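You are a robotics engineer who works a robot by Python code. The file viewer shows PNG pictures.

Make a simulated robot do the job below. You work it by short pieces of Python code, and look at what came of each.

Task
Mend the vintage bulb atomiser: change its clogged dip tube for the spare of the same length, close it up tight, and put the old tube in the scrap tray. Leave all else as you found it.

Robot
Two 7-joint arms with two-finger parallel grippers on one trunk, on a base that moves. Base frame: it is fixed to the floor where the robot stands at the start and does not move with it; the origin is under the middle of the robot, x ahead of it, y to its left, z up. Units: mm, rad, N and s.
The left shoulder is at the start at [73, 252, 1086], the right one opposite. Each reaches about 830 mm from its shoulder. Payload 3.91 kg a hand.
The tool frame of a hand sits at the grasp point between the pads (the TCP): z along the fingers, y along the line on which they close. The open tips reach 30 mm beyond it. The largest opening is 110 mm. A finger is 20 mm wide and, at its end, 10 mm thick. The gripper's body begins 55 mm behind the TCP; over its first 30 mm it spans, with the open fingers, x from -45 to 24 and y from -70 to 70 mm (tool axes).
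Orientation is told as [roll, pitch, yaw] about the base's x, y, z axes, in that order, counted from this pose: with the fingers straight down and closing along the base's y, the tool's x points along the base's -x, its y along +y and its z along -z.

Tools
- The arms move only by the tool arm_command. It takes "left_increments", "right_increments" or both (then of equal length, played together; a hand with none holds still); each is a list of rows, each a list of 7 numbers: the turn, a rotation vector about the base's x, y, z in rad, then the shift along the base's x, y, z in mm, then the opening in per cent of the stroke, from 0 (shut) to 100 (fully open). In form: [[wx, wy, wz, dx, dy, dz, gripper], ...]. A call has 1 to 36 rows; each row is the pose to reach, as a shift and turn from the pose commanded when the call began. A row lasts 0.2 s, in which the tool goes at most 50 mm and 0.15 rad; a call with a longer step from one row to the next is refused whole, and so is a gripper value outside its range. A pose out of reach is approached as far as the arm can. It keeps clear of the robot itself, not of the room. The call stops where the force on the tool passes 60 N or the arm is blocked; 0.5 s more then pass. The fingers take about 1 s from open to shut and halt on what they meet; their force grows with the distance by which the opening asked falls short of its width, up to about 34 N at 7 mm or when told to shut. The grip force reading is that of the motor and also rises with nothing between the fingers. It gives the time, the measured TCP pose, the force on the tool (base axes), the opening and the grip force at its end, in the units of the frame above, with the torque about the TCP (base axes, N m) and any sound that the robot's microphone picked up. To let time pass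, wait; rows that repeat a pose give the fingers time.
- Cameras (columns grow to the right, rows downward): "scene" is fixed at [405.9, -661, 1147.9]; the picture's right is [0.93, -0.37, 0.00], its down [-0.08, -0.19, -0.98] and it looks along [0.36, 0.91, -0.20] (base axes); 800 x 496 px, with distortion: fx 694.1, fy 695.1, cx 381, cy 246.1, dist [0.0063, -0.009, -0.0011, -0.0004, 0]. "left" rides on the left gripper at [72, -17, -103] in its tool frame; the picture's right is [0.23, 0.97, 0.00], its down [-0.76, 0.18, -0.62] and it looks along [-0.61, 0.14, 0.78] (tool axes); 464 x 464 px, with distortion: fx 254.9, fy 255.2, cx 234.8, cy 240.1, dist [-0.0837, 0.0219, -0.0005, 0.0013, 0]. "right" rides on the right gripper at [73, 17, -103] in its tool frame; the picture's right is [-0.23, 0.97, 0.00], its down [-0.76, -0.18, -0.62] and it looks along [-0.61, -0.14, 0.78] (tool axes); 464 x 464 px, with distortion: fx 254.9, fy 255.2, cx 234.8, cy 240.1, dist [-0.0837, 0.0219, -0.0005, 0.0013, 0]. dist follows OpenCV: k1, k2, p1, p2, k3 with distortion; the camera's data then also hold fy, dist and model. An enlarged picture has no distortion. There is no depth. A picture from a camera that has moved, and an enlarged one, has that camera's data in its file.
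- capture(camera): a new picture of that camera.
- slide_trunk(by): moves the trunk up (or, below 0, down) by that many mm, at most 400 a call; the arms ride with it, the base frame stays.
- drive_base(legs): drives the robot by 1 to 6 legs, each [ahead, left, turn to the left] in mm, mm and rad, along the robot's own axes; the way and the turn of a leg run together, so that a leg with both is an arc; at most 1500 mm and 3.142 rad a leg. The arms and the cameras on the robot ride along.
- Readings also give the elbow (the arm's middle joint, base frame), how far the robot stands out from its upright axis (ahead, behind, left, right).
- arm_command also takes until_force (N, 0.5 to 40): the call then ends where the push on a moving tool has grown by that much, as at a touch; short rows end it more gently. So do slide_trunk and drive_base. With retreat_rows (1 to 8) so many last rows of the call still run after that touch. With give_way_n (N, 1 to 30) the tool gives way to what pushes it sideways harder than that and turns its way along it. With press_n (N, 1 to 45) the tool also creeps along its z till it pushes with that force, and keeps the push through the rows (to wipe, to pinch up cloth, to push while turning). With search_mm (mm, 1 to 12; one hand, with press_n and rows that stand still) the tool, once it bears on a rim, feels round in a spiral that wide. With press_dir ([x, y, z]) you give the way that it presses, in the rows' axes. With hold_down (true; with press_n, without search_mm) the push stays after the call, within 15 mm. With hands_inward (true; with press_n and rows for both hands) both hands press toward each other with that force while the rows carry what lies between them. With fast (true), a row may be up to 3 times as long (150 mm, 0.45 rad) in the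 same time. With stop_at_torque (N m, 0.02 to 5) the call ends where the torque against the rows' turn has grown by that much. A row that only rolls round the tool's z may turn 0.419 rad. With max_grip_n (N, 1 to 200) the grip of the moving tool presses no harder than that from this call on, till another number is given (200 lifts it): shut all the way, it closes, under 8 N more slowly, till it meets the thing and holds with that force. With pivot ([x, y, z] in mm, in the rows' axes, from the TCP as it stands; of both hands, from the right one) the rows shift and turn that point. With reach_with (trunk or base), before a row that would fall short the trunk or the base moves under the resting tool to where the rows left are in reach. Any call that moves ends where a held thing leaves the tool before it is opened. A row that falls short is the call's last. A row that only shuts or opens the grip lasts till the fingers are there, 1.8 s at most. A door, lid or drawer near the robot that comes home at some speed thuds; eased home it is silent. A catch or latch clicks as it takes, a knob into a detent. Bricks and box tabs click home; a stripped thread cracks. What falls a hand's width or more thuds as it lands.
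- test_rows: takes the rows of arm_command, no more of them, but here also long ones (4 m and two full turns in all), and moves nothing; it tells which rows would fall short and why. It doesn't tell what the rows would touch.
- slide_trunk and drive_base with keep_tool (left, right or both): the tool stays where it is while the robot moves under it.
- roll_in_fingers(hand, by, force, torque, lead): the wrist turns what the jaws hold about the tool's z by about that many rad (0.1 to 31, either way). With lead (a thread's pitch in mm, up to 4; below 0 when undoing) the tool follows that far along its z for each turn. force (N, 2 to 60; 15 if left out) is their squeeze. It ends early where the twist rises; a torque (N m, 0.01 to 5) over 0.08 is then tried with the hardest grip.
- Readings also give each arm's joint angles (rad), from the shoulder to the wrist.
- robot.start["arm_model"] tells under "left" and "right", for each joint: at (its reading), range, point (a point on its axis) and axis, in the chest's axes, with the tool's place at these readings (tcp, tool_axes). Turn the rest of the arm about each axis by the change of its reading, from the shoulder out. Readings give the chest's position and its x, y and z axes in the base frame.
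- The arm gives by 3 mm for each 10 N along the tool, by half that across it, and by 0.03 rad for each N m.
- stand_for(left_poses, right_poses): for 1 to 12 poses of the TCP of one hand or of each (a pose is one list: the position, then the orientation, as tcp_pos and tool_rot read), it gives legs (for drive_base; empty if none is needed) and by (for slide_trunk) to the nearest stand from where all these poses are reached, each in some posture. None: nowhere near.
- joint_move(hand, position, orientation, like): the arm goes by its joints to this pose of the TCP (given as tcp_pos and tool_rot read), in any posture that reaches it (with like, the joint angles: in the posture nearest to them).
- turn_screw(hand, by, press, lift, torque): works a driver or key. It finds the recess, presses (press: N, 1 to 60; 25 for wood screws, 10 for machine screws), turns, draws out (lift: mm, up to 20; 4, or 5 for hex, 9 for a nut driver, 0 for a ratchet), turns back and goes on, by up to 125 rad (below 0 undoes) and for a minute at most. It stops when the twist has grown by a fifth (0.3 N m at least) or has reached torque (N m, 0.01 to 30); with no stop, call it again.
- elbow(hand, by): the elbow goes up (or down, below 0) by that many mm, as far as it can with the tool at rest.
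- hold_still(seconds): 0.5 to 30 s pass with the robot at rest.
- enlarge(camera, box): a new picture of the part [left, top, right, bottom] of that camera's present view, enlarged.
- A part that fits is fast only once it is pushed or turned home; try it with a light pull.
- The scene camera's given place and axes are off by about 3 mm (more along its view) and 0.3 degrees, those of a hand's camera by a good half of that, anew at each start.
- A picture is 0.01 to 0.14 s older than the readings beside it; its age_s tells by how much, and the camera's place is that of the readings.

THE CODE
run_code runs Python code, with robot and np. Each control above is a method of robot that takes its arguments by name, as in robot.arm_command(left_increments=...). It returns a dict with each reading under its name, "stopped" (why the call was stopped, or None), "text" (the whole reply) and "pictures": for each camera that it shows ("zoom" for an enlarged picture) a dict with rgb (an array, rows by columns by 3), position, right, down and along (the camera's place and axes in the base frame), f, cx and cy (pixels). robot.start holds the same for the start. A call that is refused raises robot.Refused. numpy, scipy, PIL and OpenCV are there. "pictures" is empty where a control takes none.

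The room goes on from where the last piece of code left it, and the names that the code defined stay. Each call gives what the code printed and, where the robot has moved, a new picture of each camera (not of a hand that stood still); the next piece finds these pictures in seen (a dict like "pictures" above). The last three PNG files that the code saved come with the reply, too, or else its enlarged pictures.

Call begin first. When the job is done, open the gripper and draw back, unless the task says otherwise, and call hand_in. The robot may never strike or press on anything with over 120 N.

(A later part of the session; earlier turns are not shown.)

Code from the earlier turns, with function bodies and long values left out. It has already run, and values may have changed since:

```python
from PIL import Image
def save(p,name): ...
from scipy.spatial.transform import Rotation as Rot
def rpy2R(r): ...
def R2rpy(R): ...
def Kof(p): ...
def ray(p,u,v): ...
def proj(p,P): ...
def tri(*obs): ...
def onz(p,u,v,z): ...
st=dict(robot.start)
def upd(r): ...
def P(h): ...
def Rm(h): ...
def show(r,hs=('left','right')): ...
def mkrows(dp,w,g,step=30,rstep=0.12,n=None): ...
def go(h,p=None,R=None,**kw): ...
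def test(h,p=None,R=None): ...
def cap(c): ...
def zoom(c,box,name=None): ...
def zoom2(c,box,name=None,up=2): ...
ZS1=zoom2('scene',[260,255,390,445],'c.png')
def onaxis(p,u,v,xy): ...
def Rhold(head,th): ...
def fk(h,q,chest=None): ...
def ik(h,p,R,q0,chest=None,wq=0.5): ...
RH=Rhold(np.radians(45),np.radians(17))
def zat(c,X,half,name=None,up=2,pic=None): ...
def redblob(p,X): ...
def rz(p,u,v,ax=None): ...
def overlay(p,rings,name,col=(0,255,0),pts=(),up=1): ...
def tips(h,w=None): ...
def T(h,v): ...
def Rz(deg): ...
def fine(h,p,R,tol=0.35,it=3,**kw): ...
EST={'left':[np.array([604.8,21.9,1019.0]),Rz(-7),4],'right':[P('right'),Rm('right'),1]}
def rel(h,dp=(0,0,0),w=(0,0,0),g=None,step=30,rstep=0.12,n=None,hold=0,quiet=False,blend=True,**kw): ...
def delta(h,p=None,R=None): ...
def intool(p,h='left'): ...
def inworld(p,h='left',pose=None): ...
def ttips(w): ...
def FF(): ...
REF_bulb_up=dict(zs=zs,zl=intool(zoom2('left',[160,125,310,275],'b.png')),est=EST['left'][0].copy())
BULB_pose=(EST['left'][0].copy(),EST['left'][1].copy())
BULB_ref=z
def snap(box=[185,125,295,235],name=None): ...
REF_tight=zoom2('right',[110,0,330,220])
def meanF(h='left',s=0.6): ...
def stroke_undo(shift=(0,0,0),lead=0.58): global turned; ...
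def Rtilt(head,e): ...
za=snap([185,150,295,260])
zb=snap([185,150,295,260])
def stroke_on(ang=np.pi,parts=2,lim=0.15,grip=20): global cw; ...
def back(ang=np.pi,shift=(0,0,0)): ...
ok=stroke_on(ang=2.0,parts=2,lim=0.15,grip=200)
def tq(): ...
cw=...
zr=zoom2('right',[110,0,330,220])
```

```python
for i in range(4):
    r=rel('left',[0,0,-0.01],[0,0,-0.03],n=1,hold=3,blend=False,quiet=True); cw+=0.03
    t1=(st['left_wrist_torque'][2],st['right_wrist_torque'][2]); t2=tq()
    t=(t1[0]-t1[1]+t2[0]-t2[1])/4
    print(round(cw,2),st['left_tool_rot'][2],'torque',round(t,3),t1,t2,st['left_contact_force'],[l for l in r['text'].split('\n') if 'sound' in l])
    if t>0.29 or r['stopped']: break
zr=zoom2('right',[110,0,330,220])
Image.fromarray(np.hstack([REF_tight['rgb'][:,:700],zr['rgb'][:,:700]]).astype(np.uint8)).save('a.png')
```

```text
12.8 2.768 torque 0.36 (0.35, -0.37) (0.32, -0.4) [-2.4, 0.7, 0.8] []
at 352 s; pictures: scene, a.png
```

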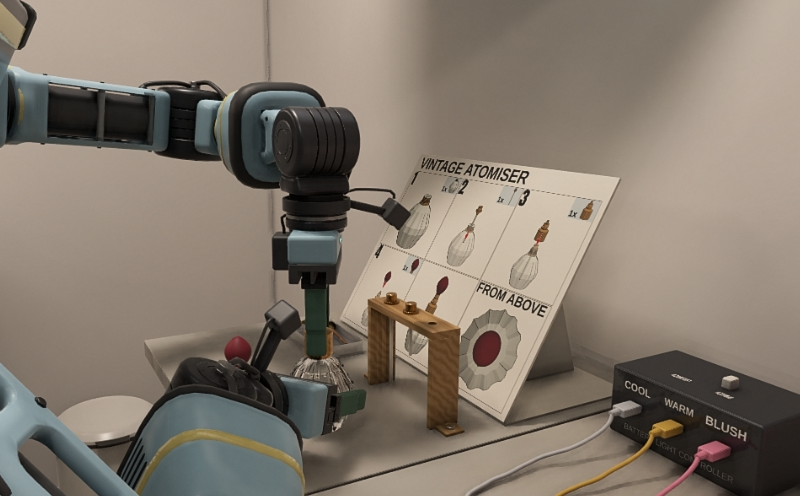

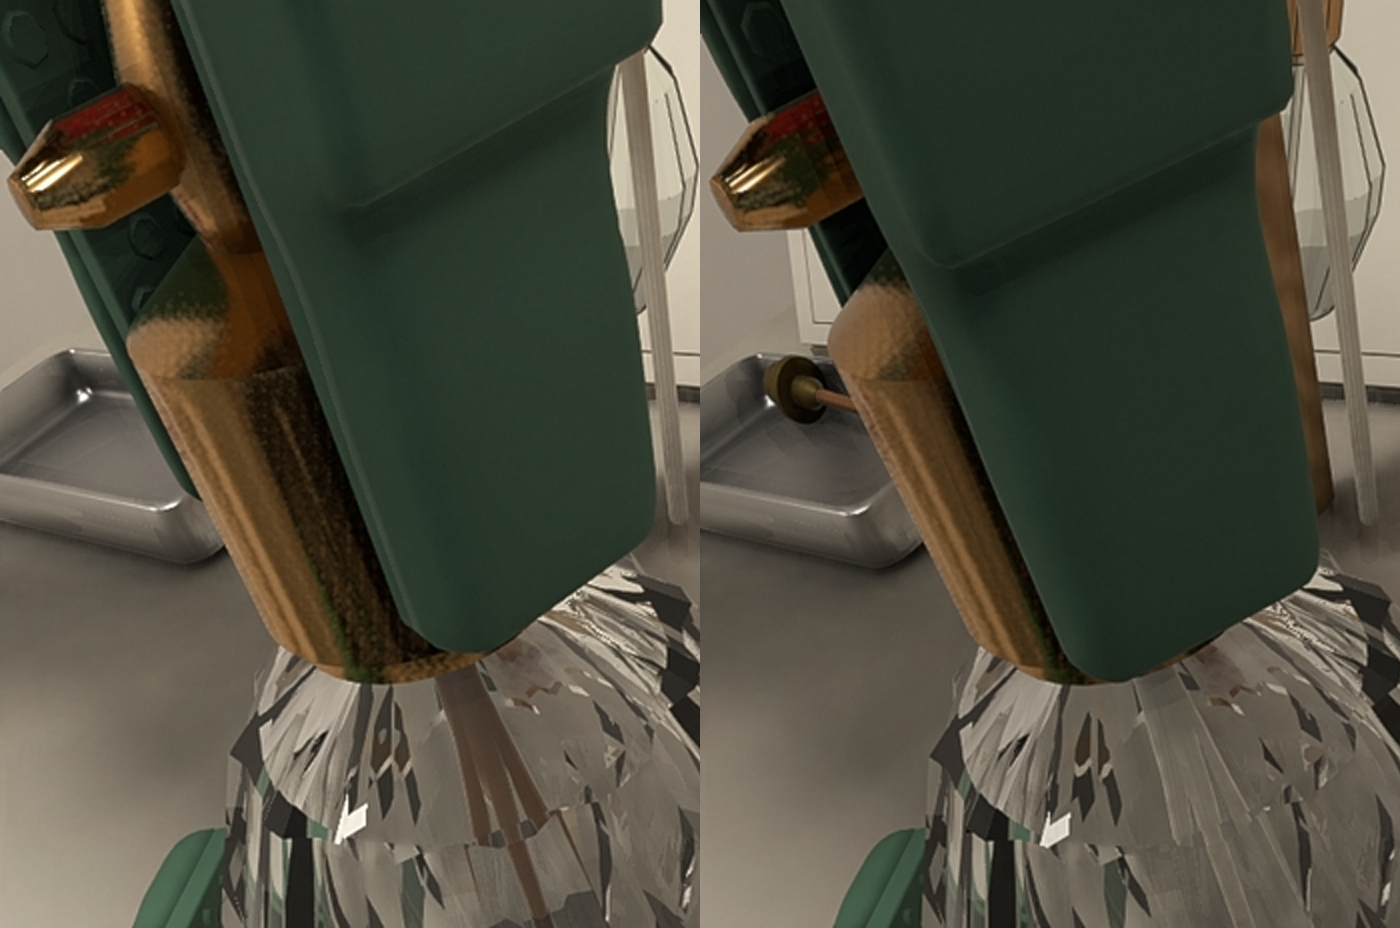

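```python
r=rel('left',g=0,n=1,hold=2,max_grip_n=6,blend=False,quiet=True)
r=rel('left',g=48,n=1,hold=1,blend=False,quiet=True); FF()
r=rel('left',[0,0,68],step=12,quiet=True)
yaw=R2rpy(EST['left'][1])[2]; ang=(np.radians(-7)-yaw)%(2*np.pi); print(yaw,ang)
r=rel('left',w=[0,0,ang],rstep=0.14,hold=1,quiet=True)
r=go('left',[*BULB_pose[0][:2],985],Rz(-7),step=25,quiet=True)
r=go('left',[*BULB_pose[0][:2],895],Rz(-7),step=20,hold=1)
```

```text
L [606.6, 23.1, 917.7] [-0.5, -0.1, -0.6] [-0.02, -0.03, 0.02] 52.6 | R [595.8, 13.4, 838.8] [-0.1, -0.7, 0.1] [-0.02, -0.08, 0.02]
2.753790995306775 3.407221264233208
t 363.6 stopped: None
  left [550.4, 193.8, 893.7] [0.003, 0.004, -0.126] F [-0.2, -0.4, -0.2] T [-0.01, 0.0, -0.02] w 52.6 g 0.0 q [1.848, 1.091, -1.606, 2.224, 1.398, -1.477, 1.016]
  | left joints allow a turn about the tool's z of: [4.014, -1.92]
   est [549.933 195.    894.567] [ 0.001  0.001 -0.123]
at 364 s; pictures: scene, left
```

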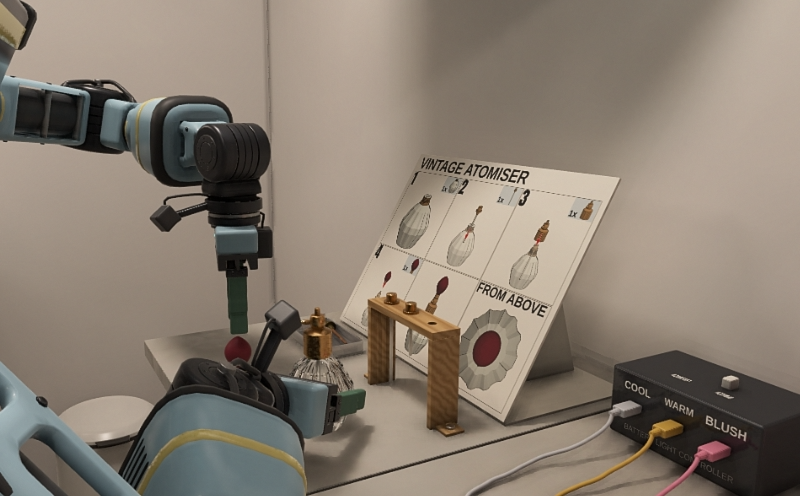

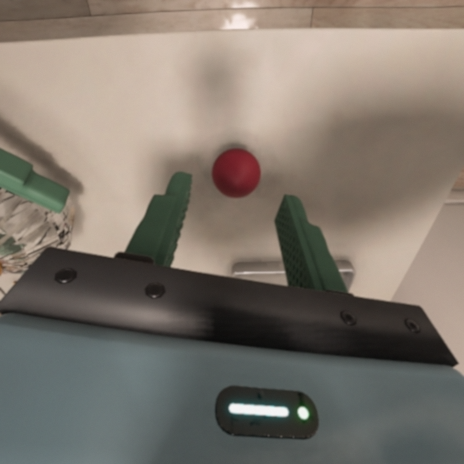

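```python
r=go('left',[550,195.4,851.6],Rz(-7),step=8,hold=1,until_force=3,quiet=True)
z=intool(zoom2('left',[160,125,310,275]))
Image.fromarray(np.hstack([BULB_ref['rgb'],z['rgb']]).astype(np.uint8)).save('a.png')
print(redblob(z,[0,0,19.5])[0],redblob(BULB_ref,[0,0,19.5])[0],EST['left'][0])
```

```text
(460.39684029713067, 498.7192561301951) (475.65800425651526, 498.5848917801068) [550.125 195.5   851.7  ]
at 366 s; pictures: scene, left, a.png
```

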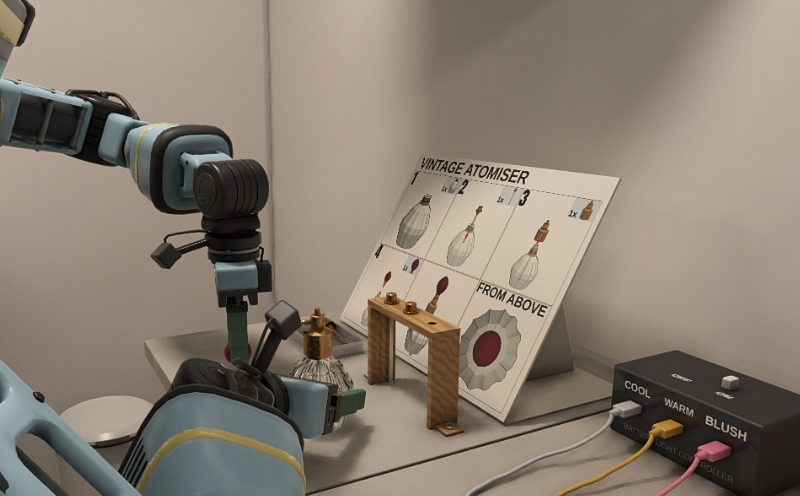

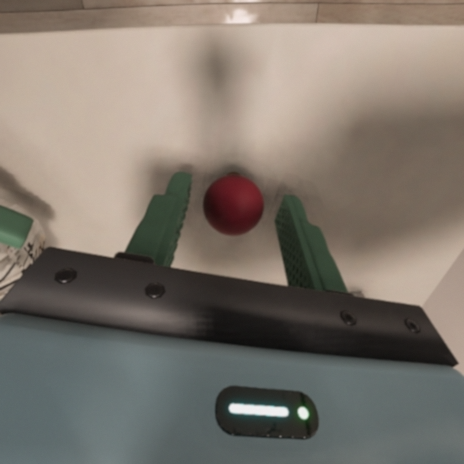

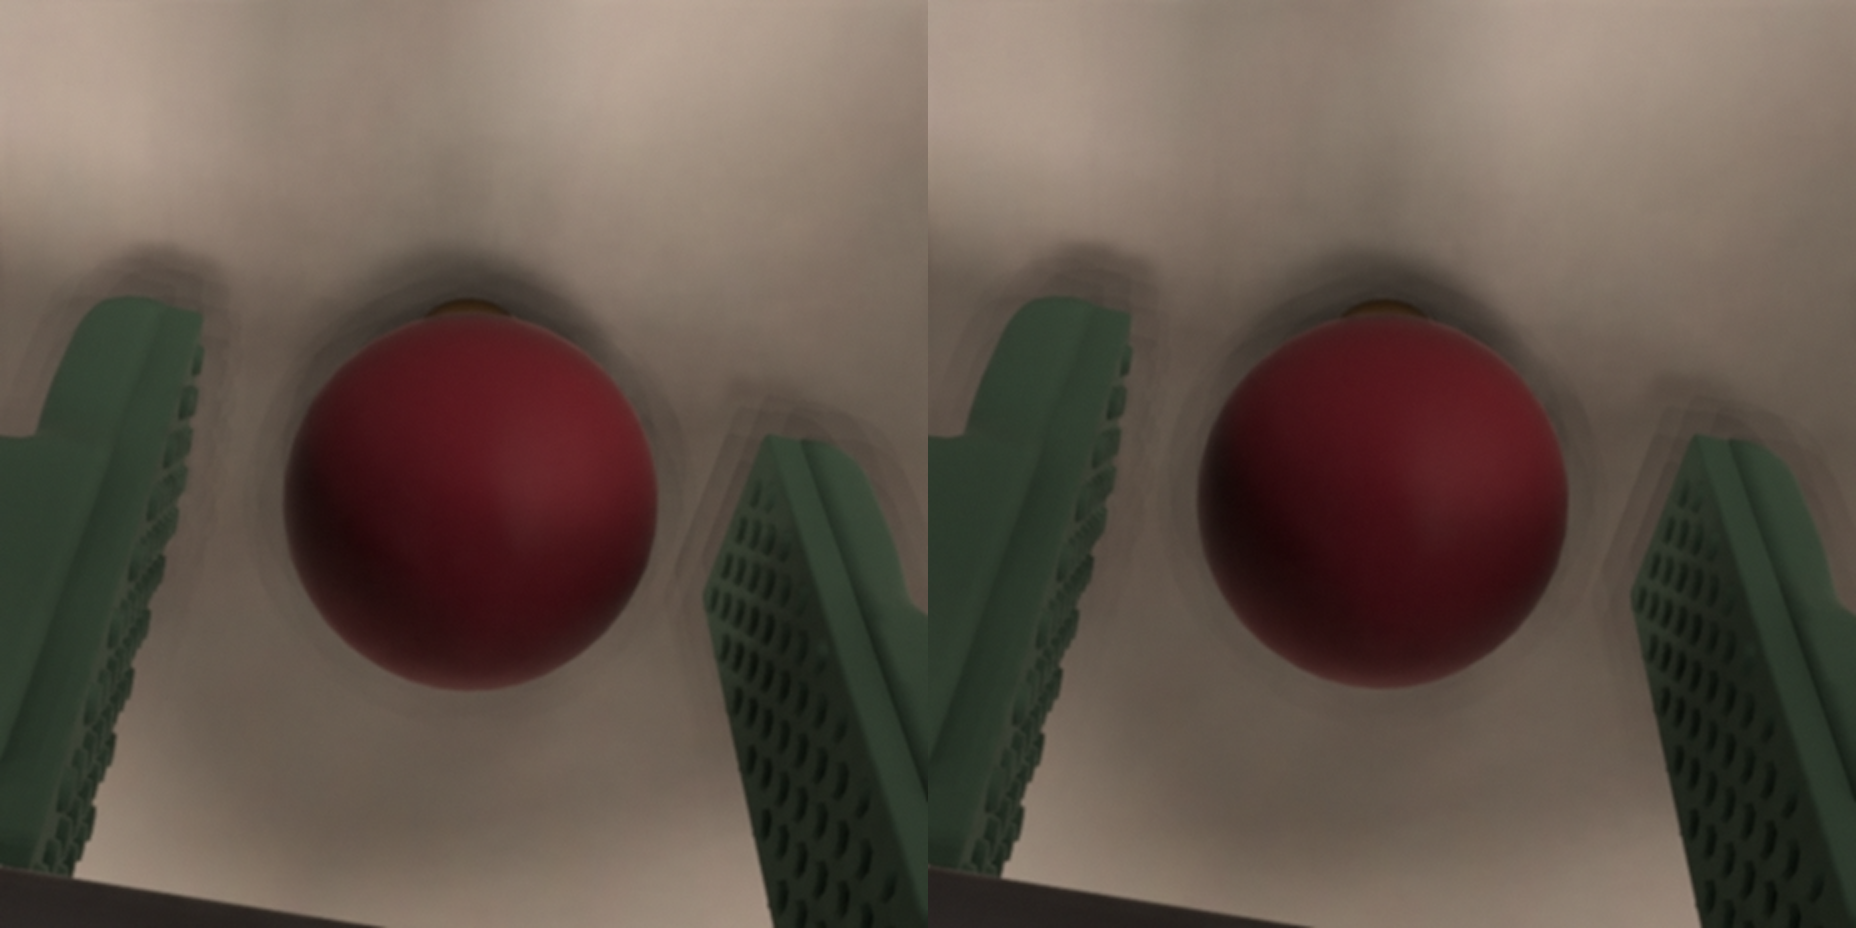

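```python
for i in range(3):
    c=redblob(intool(zoom2('left',[160,125,310,275])),[0,0,19.5])[0]; e=(c[0]-476.5)/10.8; print(c,e)
    if abs(e)<0.35: break
    rel('left',[0,e*1.15,0],n=1,hold=2,quiet=True,blend=False)
r=rel('left',g=35,n=1,quiet=True,blend=False)
r=rel('left',g=0,n=1,hold=5,max_grip_n=5,blend=False,quiet=True); FF()
r=rel('left',g=0,n=1,hold=3,max_grip_n=25,blend=False,quiet=True); FF()
r=rel('left',[0,0,10],n=3,quiet=True,hold=1)
z=intool(zoom2('left',[160,125,310,275]))
Image.fromarray(np.hstack([REF_bulb_up['zl']['rgb'],z['rgb']]).astype(np.uint8)).save('a.png')
```

```text
(461.82755950527456, 497.9720625474699) -1.3585593050671698
(483.08123852339645, 498.06182875568044) 0.6093739373515231
(482.74575888762814, 499.0253728169492) 0.5783110081137168
L [550.8, 195.2, 852.9] [-0.1, -0.1, -0.3] [-0.04, 0.01, 0.0] 33.9 | R [596.2, 13.3, 838.8] [-0.5, 0.0, -0.2] [0.01, -0.02, -0.01]
L [550.8, 195.2, 852.9] [-0.1, 0.6, 0.4] [0.02, 0.0, 0.03] 32.8 | R [596.2, 13.3, 838.8] [0.6, 0.4, -0.1] [-0.01, -0.02, -0.02]
at 373 s; pictures: scene, left, a.png
```

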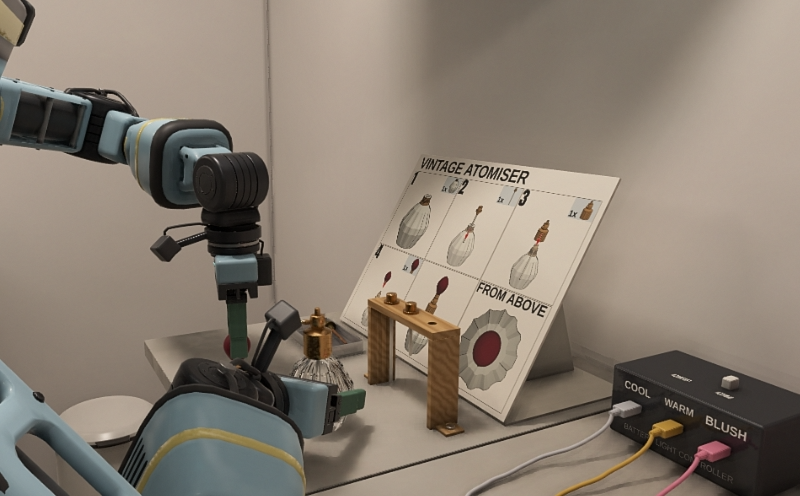

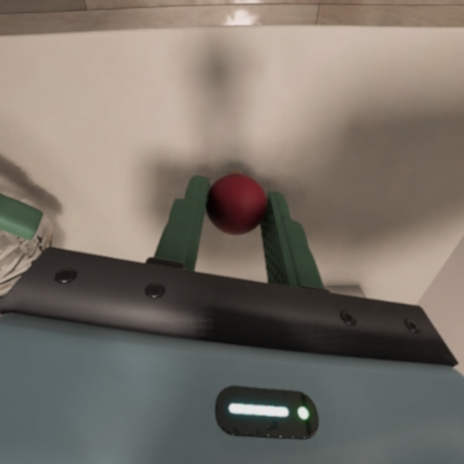

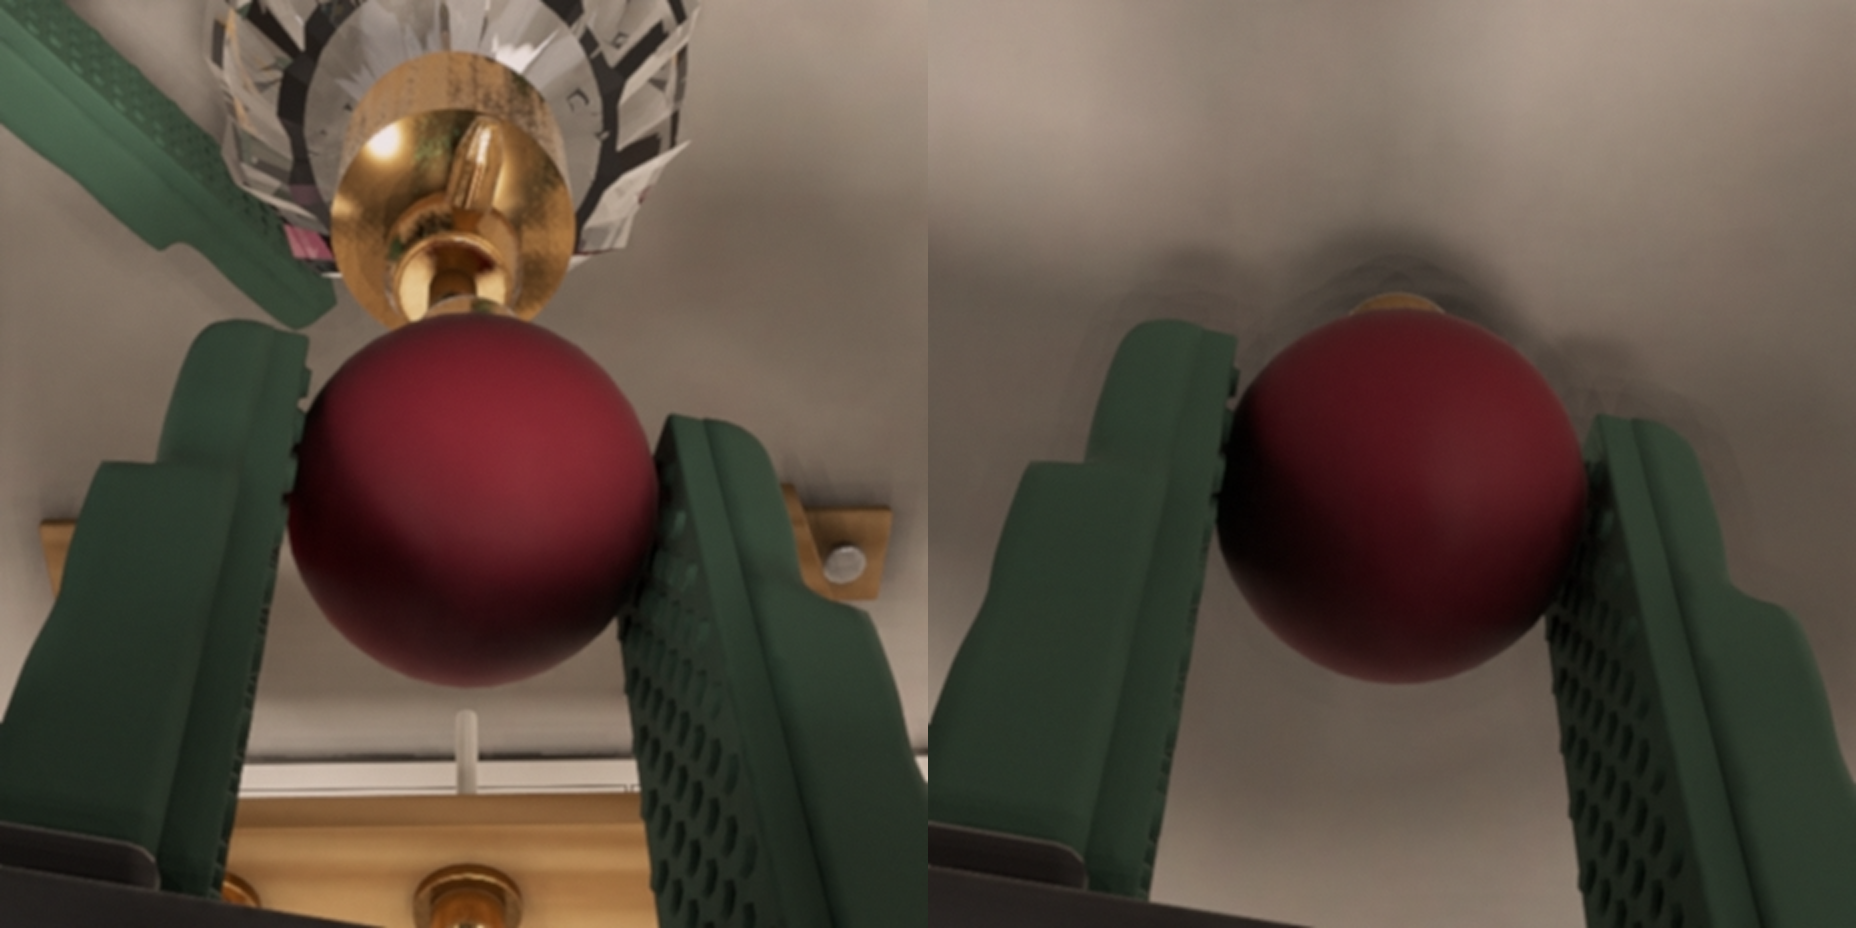

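```python
r=rel('left',[0,0,145],step=20,quiet=True)
r=go('left',[606,23.4,1006],Rz(-7),step=20,quiet=True)
r=go('left',[606,23.4,989],Rz(-7),step=6,hold=2,until_force=3)
zs=zat('scene',[606,24,935],25,'a.png'); zl=snap([195,135,275,215],'b.png')
```

```text
t 378.5 stopped: None
  left [606.1, 23.8, 988.9] [-0.003, -0.006, -0.116] F [-0.2, -0.2, -0.7] T [-0.03, 0.02, 0.0] w 32.8 g 20.7 q [2.047, 0.529, -1.522, 1.92, 1.614, -1.62, 1.274]
  | left joints allow a turn about the tool's z of: [4.189, -1.745]
   est [606.025  23.5   988.975] [ 0.     0.    -0.122]
at 379 s; pictures: scene, left, a.png, b.png
```

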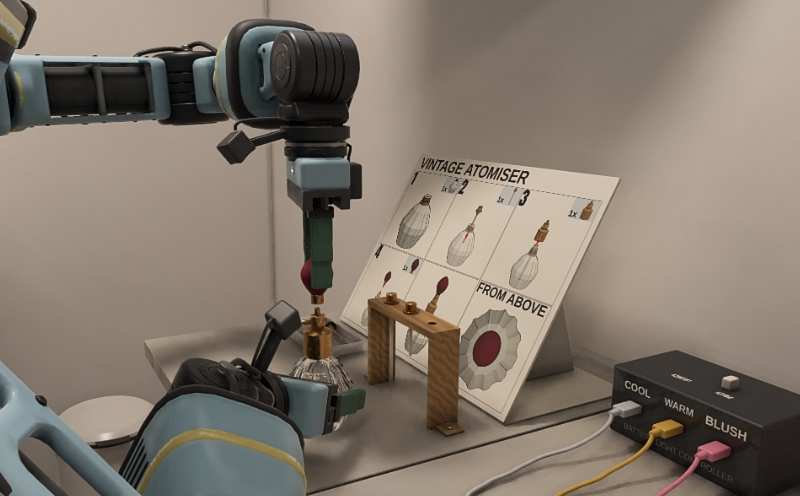

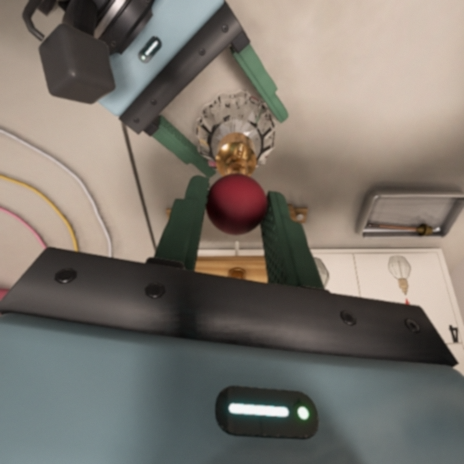

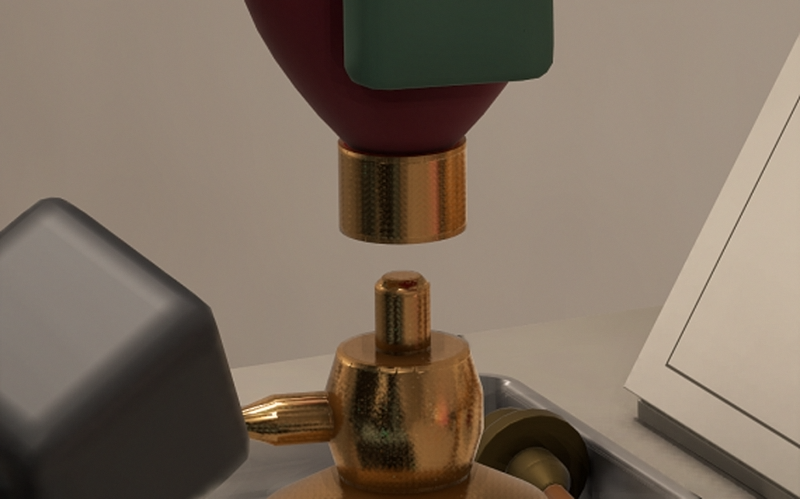

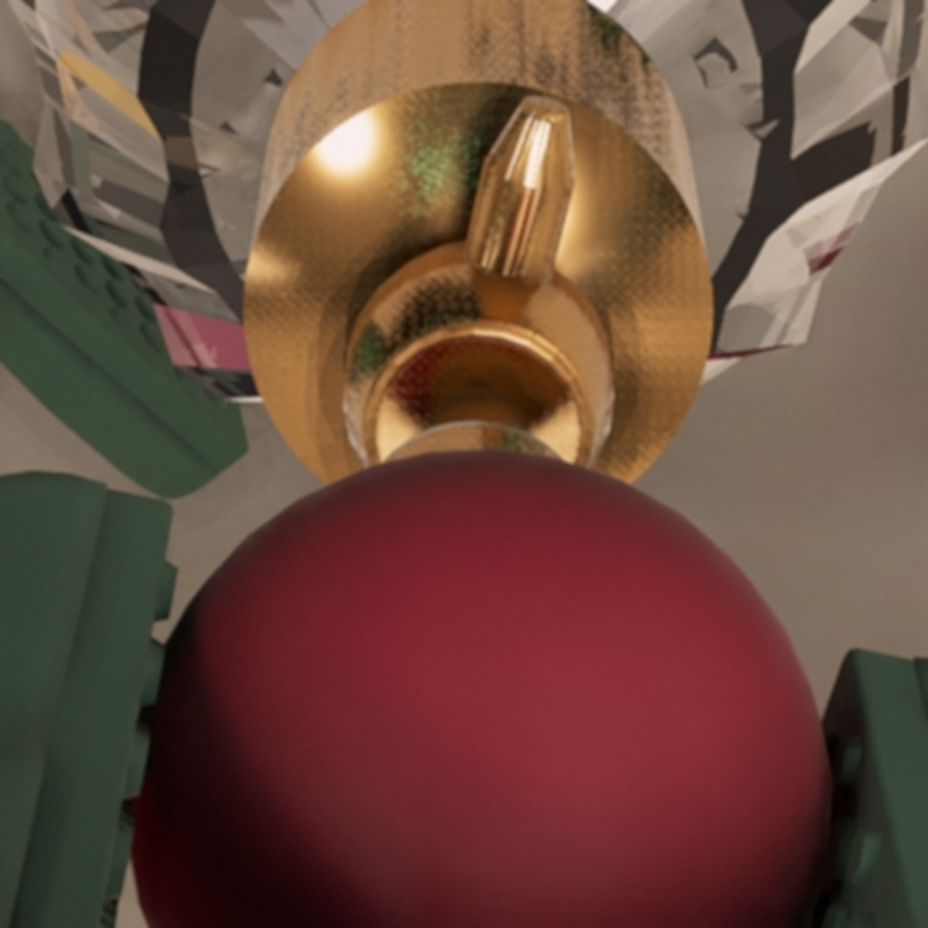

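```python
r=rel('left',[0,0.2,-14],n=14,until_force=5); FF()
zs=zat('scene',[606,24,935],25,'a.png'); zl=snap([195,135,275,215],'b.png')
```

```text
t 381.7 stopped: None
  left [606.0, 23.0, 975.4] [-0.003, -0.006, -0.116] F [0.7, 0.8, -0.6] T [0.04, -0.01, 0.01] w 32.8 g 20.4 q [2.025, 0.529, -1.536, 1.923, 1.587, -1.604, 1.276]
  | left joints allow a turn about the tool's z of: [4.189, -1.745]
   est [606.02  23.56 975.06] [ 0.     0.    -0.122]
L [606.0, 23.0, 975.4] [0.7, 0.8, -0.6] [0.04, -0.01, 0.01] 32.8 | R [596.2, 13.4, 838.8] [1.2, -0.6, 0.7] [0.04, -0.08, -0.02]
at 382 s; pictures: scene, left, a.png, b.png
```

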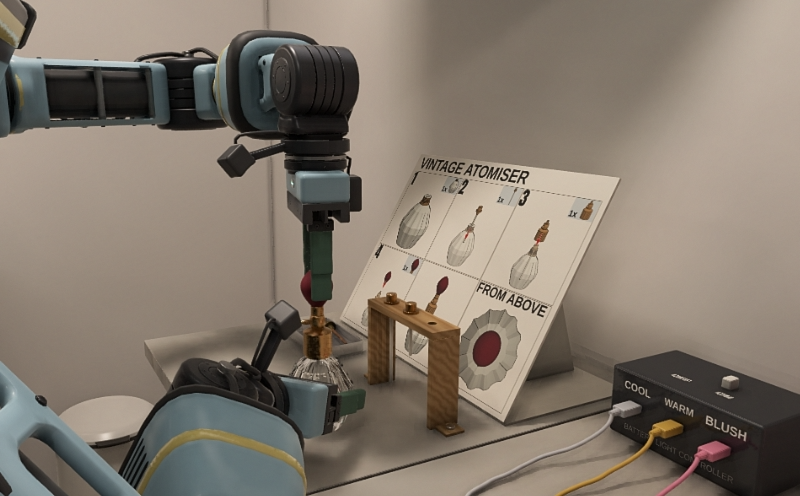

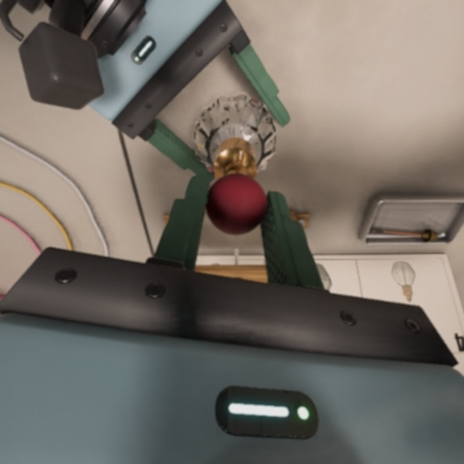

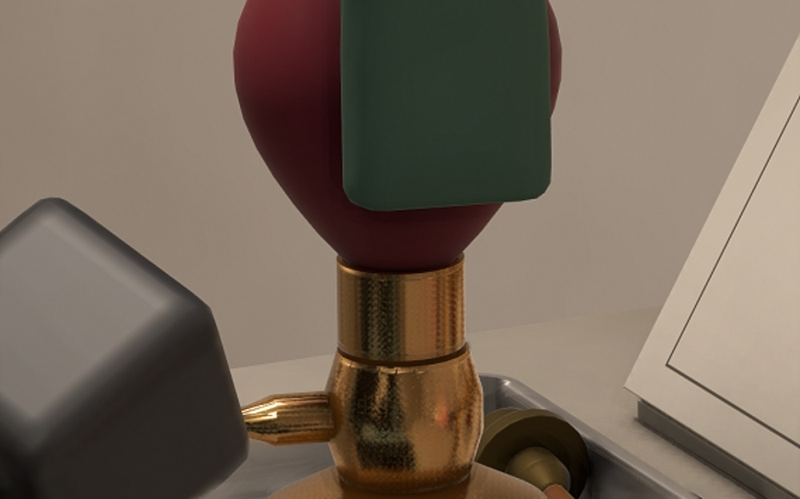

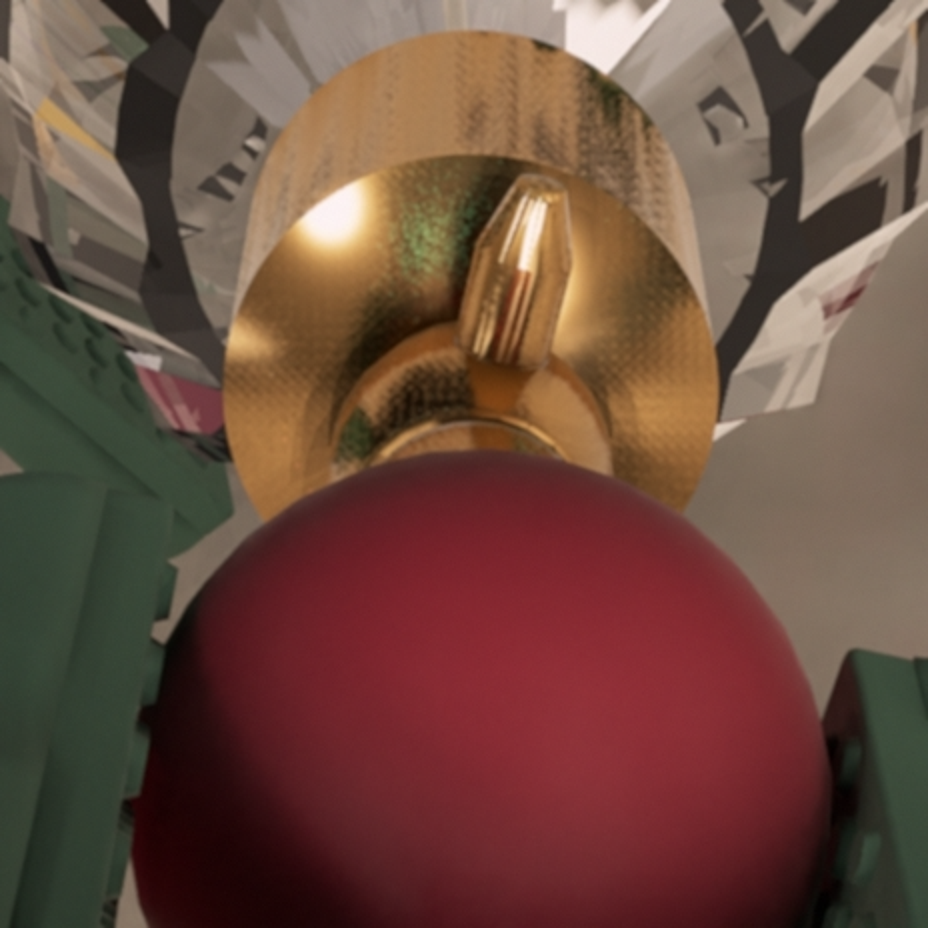

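```python
def extra(r): return [l for l in r['text'].split('\n') if not (l.startswith('left') or l.startswith('right') or l.split(':')[0] in('time_s','trunk travel left (down, up)','robot x, y, heading','stands out','chest position','chest axes'))]
pushed=0
for i in range(7):
    r=rel('left',[0,0,-1.0],n=1,hold=3,blend=False,quiet=True); pushed+=1; FF(); ex=extra(r); print('   ',ex)
    if st['left_contact_force'][2]>15 or any('click' in l for l in ex) or r['stopped']: break
zs=zat('scene',[606,24,935],25,'a.png')
```

```text
L [606.1, 23.0, 975.2] [0.1, 0.8, 2.3] [0.06, 0.0, 0.02] 32.8 | R [596.2, 13.4, 838.8] [0.4, -0.1, 0.2] [-0.01, -0.06, 0.0]
    []
L [606.2, 23.2, 975.4] [0.2, 1.0, 5.2] [0.13, -0.03, 0.0] 32.8 | R [596.2, 13.4, 838.8] [1.3, 0.7, -0.6] [-0.01, -0.04, -0.01]
    ['heard: snap']
L [606.2, 23.2, 975.4] [0.2, 0.1, 6.9] [0.16, 0.02, -0.06] 32.8 | R [596.2, 13.4, 838.8] [0.6, 0.7, -0.7] [0.01, -0.05, 0.03]
    []
L [606.2, 23.2, 975.3] [0.8, 1.2, 8.7] [0.18, -0.02, -0.03] 32.8 | R [596.2, 13.4, 838.8] [1.8, 0.4, -0.2] [0.01, -0.06, 0.0]
    []
L [606.2, 23.2, 975.3] [-0.5, 0.2, 11.1] [0.15, 0.03, -0.01] 32.8 | R [596.2, 13.4, 838.8] [2.4, -0.2, 0.7] [0.01, -0.04, 0.01]
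    []
L [606.3, 23.3, 975.3] [-1.4, -1.1, 13.2] [0.18, 0.01, 0.0] 32.8 | R [596.2, 13.4, 838.8] [1.5, 2.1, 0.9] [-0.04, 0.01, 0.01]
    []
L [606.4, 23.2, 975.3] [-0.6, 0.6, 15.2] [0.21, -0.01, -0.02] 32.8 | R [596.1, 13.3, 838.8] [2.0, 1.0, 0.5] [-0.01, 0.03, -0.02]
    []
at 388 s; pictures: scene, a.png
```

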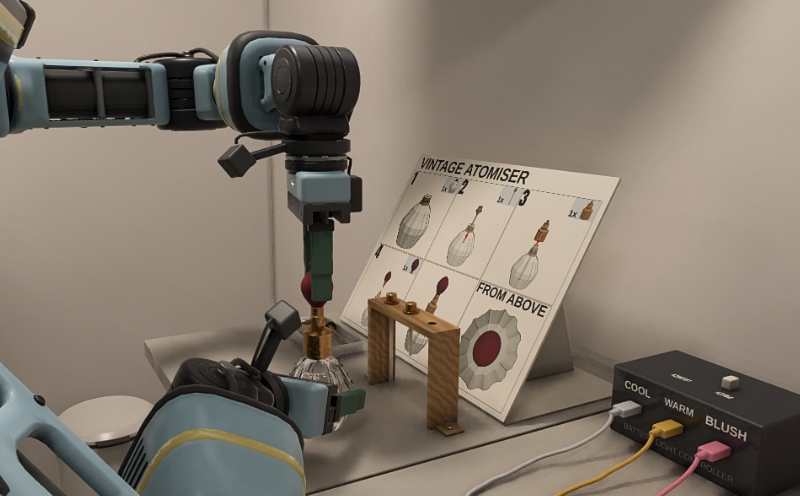

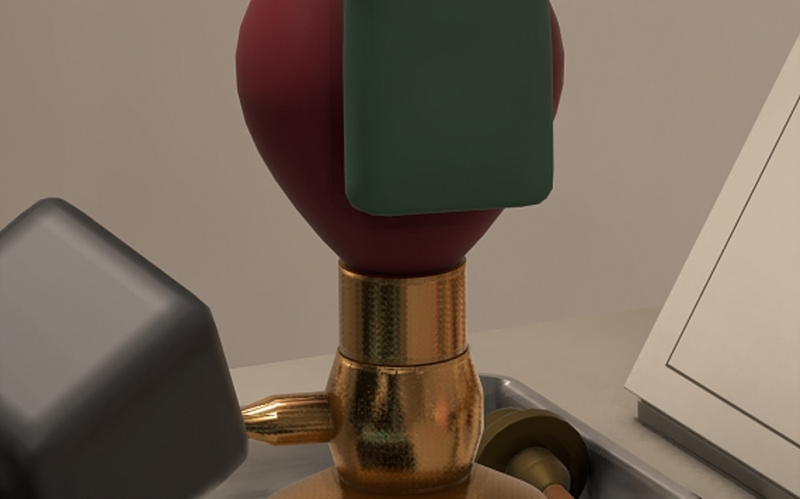

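```python
r=rel('left',[0,0,4],n=4,hold=2,blend=False,quiet=True); FF()
up=0
for i in range(7):
    if st['left_contact_force'][2]<-4: break
    r=rel('left',[0,0,0.8],n=1,hold=3,blend=False,quiet=True); FF(); print(extra(r))
fz=st['left_contact_force'][2]
zs=zat('scene',[606,24,935],25,'a.png')
r=rel('left',[0,0,0.3*fz],n=2,hold=3,blend=False,quiet=True); FF()
```

```text
L [606.4, 23.2, 975.3] [-0.4, 0.8, 8.3] [0.13, -0.01, -0.01] 32.8 | R [596.1, 13.4, 838.8] [1.5, 0.3, 0.0] [-0.03, -0.02, -0.03]
L [606.4, 23.2, 975.3] [-0.7, 0.1, 6.5] [0.09, -0.03, 0.0] 32.8 | R [596.1, 13.3, 838.8] [0.9, -0.3, -0.4] [-0.03, -0.02, -0.03]
[]
L [606.3, 23.2, 975.3] [0.0, 0.8, 4.9] [0.11, -0.01, 0.02] 32.8 | R [596.1, 13.3, 838.8] [0.6, 0.7, 0.1] [0.0, -0.02, 0.01]
[]
L [607.8, 23.0, 975.4] [-0.7, -1.2, 3.0] [0.01, 0.02, 0.0] 32.8 | R [596.1, 13.4, 838.9] [0.7, 0.6, -0.2] [-0.13, 0.02, 0.01]
[]
L [607.7, 22.8, 975.4] [0.4, -0.6, 2.3] [0.06, -0.01, 0.01] 32.8 | R [596.1, 13.4, 838.9] [0.3, 1.9, 0.3] [-0.06, -0.02, 0.0]
[]
L [606.2, 23.3, 976.5] [1.8, -1.5, -0.3] [-0.03, -0.07, -0.01] 32.8 | R [596.0, 13.5, 838.9] [-1.3, 0.3, 1.2] [-0.13, -0.09, 0.03]
[]
L [606.4, 23.3, 976.5] [1.4, -0.1, -2.6] [0.01, -0.03, 0.0] 32.8 | R [596.0, 13.5, 838.9] [-0.7, 1.3, -0.2] [-0.1, -0.08, -0.01]
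[]
L [606.7, 23.2, 976.8] [0.7, -0.6, -5.7] [-0.03, -0.01, 0.0] 32.8 | R [596.2, 13.4, 839.2] [-0.7, 0.6, 1.9] [-0.1, -0.05, -0.02]
[]
L [606.4, 22.4, 975.5] [0.5, -1.1, -1.1] [0.02, 0.01, 0.0] 32.8 | R [596.2, 13.3, 838.9] [0.4, 1.9, 0.5] [-0.02, -0.04, -0.01]
at 397 s; pictures: scene, a.png
```

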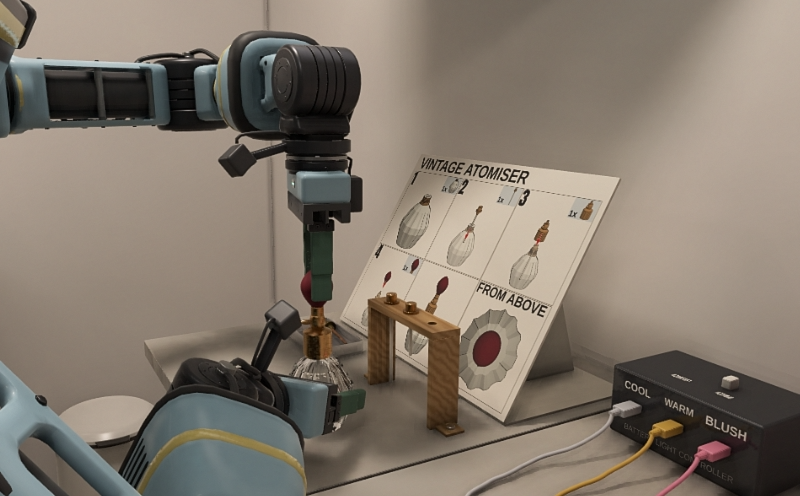

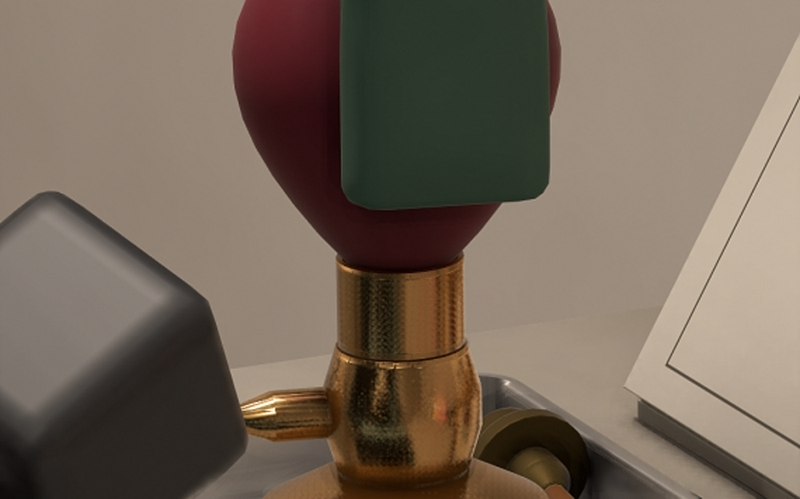

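```python
r=rel('left',g=0,n=1,hold=2,max_grip_n=5,blend=False,quiet=True)
r=rel('left',g=60,n=1,hold=1,blend=False,quiet=True)
r=rel('left',[0,0,70],step=12,quiet=True)
r=go('left',[590,190,1040],Rz(-7),step=25,g=100,quiet=True)
r=rel('right',g=0,n=1,hold=3,max_grip_n=5,blend=False,quiet=True); FF()
r=rel('right',g=78,n=1,hold=1,blend=False,quiet=True)
r=rel('right',g=100,n=1,hold=1,blend=False,quiet=True); FF()
r=rel('right',-80*RH[:,2],step=10,until_force=4)
test('right',EST['right'][0]+[-15,-45,45])
```

```text
L [588.9, 189.3, 1040.5] [-0.3, 0.1, 0.7] [-0.05, -0.02, -0.03] 109.6 | R [596.0, 13.2, 838.8] [-0.2, -0.9, -0.8] [-0.01, -0.02, 0.0]
L [588.9, 189.3, 1040.4] [-0.2, -0.1, -0.3] [0.01, 0.02, 0.0] 109.6 | R [596.0, 13.2, 838.8] [-0.4, 0.3, -0.4] [0.0, 0.03, 0.01]
t 408.2 stopped: None
  right [541.2, -41.5, 862.7] [-0.003, 1.275, -2.356] F [0.6, -0.3, -0.6] T [0.01, -0.01, 0.02] w 110.1 g 0.1 q [1.052, 0.559, -1.494, 2.208, -0.428, -0.867, -1.976]
  | right joints allow a turn about the tool's z of: [3.316, -2.094]
   est [541.202 -41.248 863.845] [-0.004  1.278 -2.356]
every row is in reach
at 408 s; pictures: scene, right, left
```

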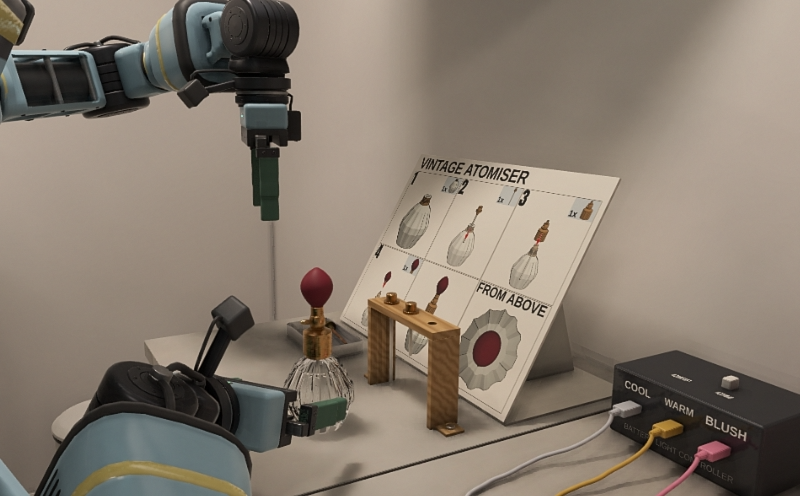

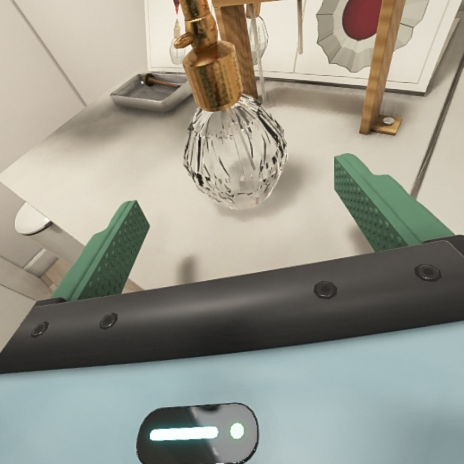

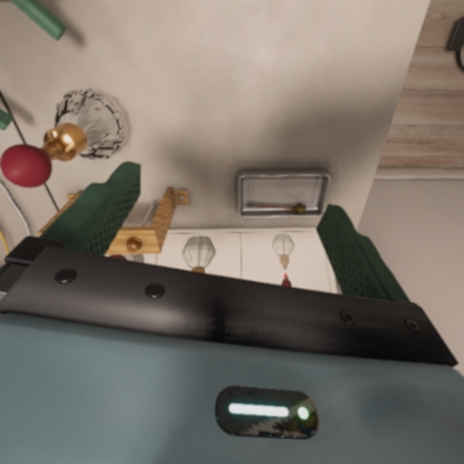

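```python
zoom2('left',[225,135,345,255],'a.png')
r=rel('right',[-5,-30,55],step=12,quiet=True)
r=upd(robot.drive_base(legs=[[-150,0,0]])); show(r)
upd(robot.hold_still(seconds=2))
z=zoom2('scene',[260,255,390,445])
Image.fromarray(np.vstack([ZS1['rgb'],z['rgb']]).astype(np.uint8)).save('b.png')
```

```text
t 411.5 stopped: None
  left [439.7, 189.9, 1041.4] [0.003, -0.005, -0.126] F [0.1, -0.5, -0.6] T [0.0, 0.01, 0.0] w 109.6 g 0.1 q [2.082, 1.004, -1.41, 2.073, 1.71, -1.749, 0.956]
  right [386.8, -71.4, 918.3] [-0.004, 1.277, -2.356] F [0.6, -0.2, 0.5] T [0.01, 0.01, -0.04] w 110.1 g 0.0 q [1.136, 0.658, -1.464, 2.396, -0.288, -0.955, -2.025]
at 414 s; pictures: scene, right, left, a.png, b.png
```

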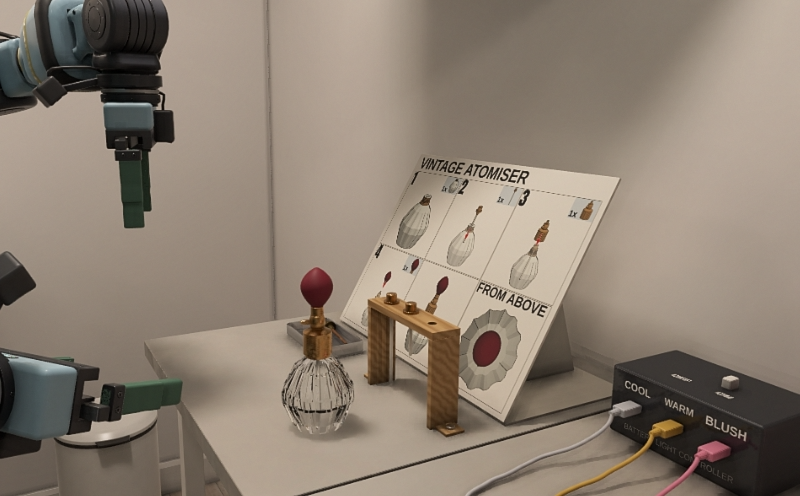

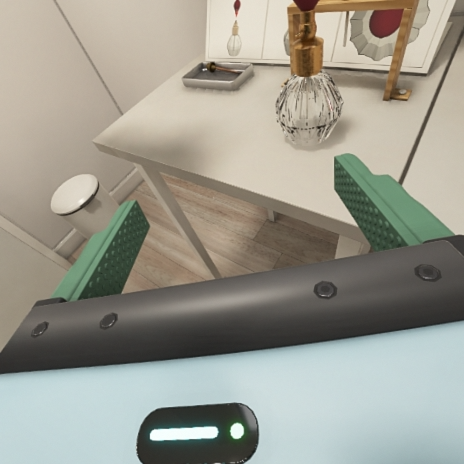

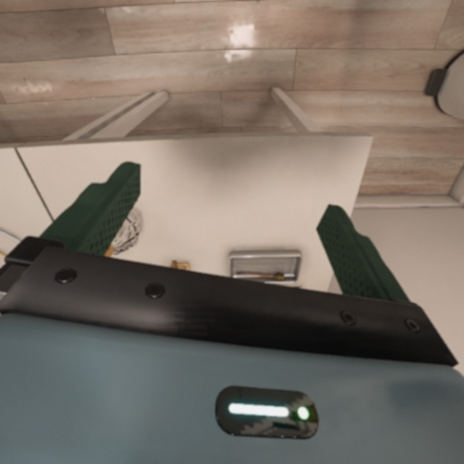

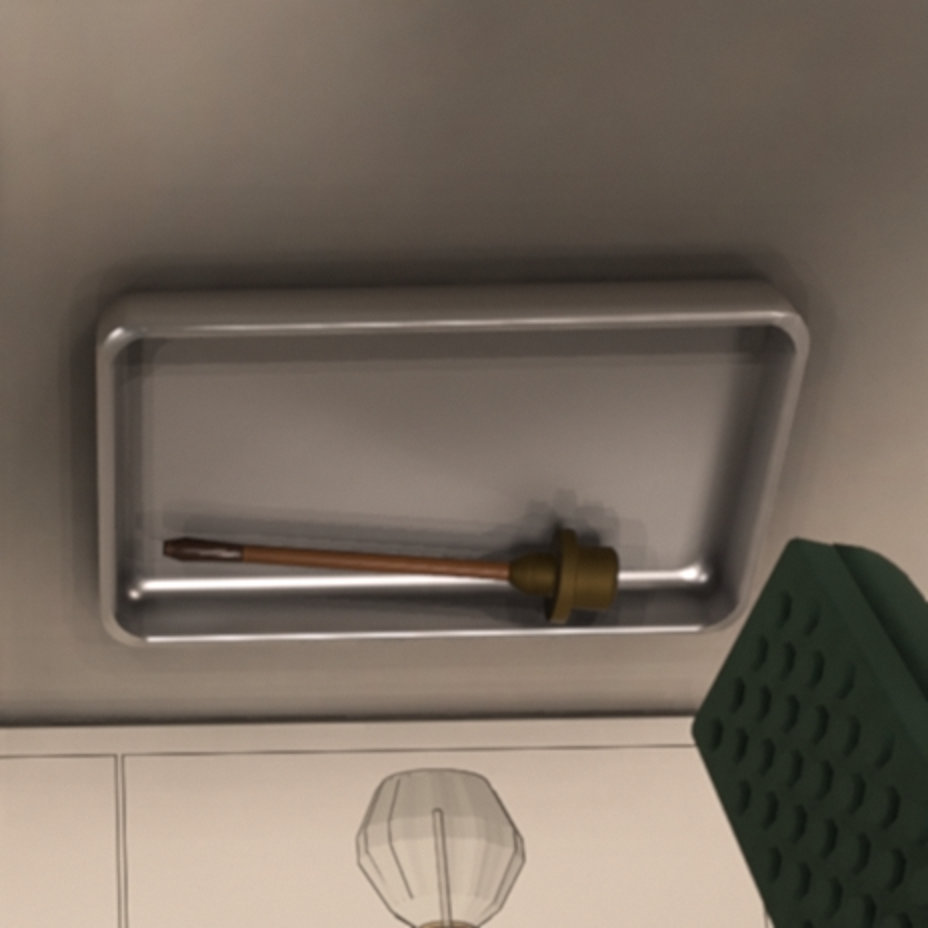

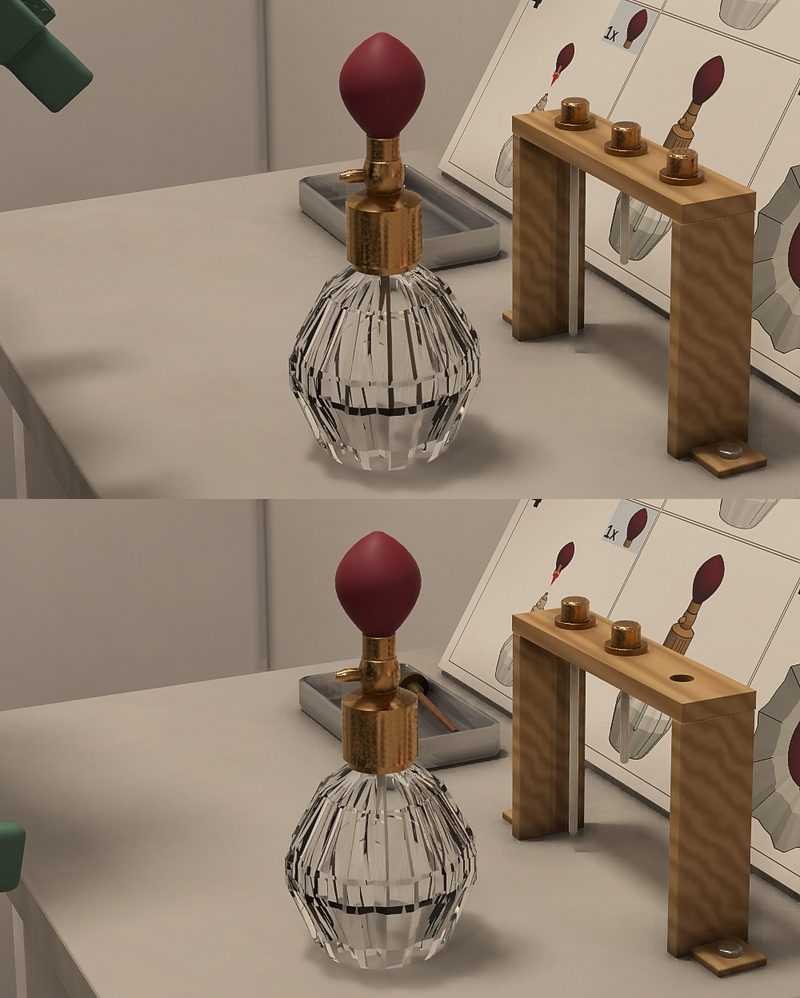

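Request:
hand_in()

```text
Handed in.
```

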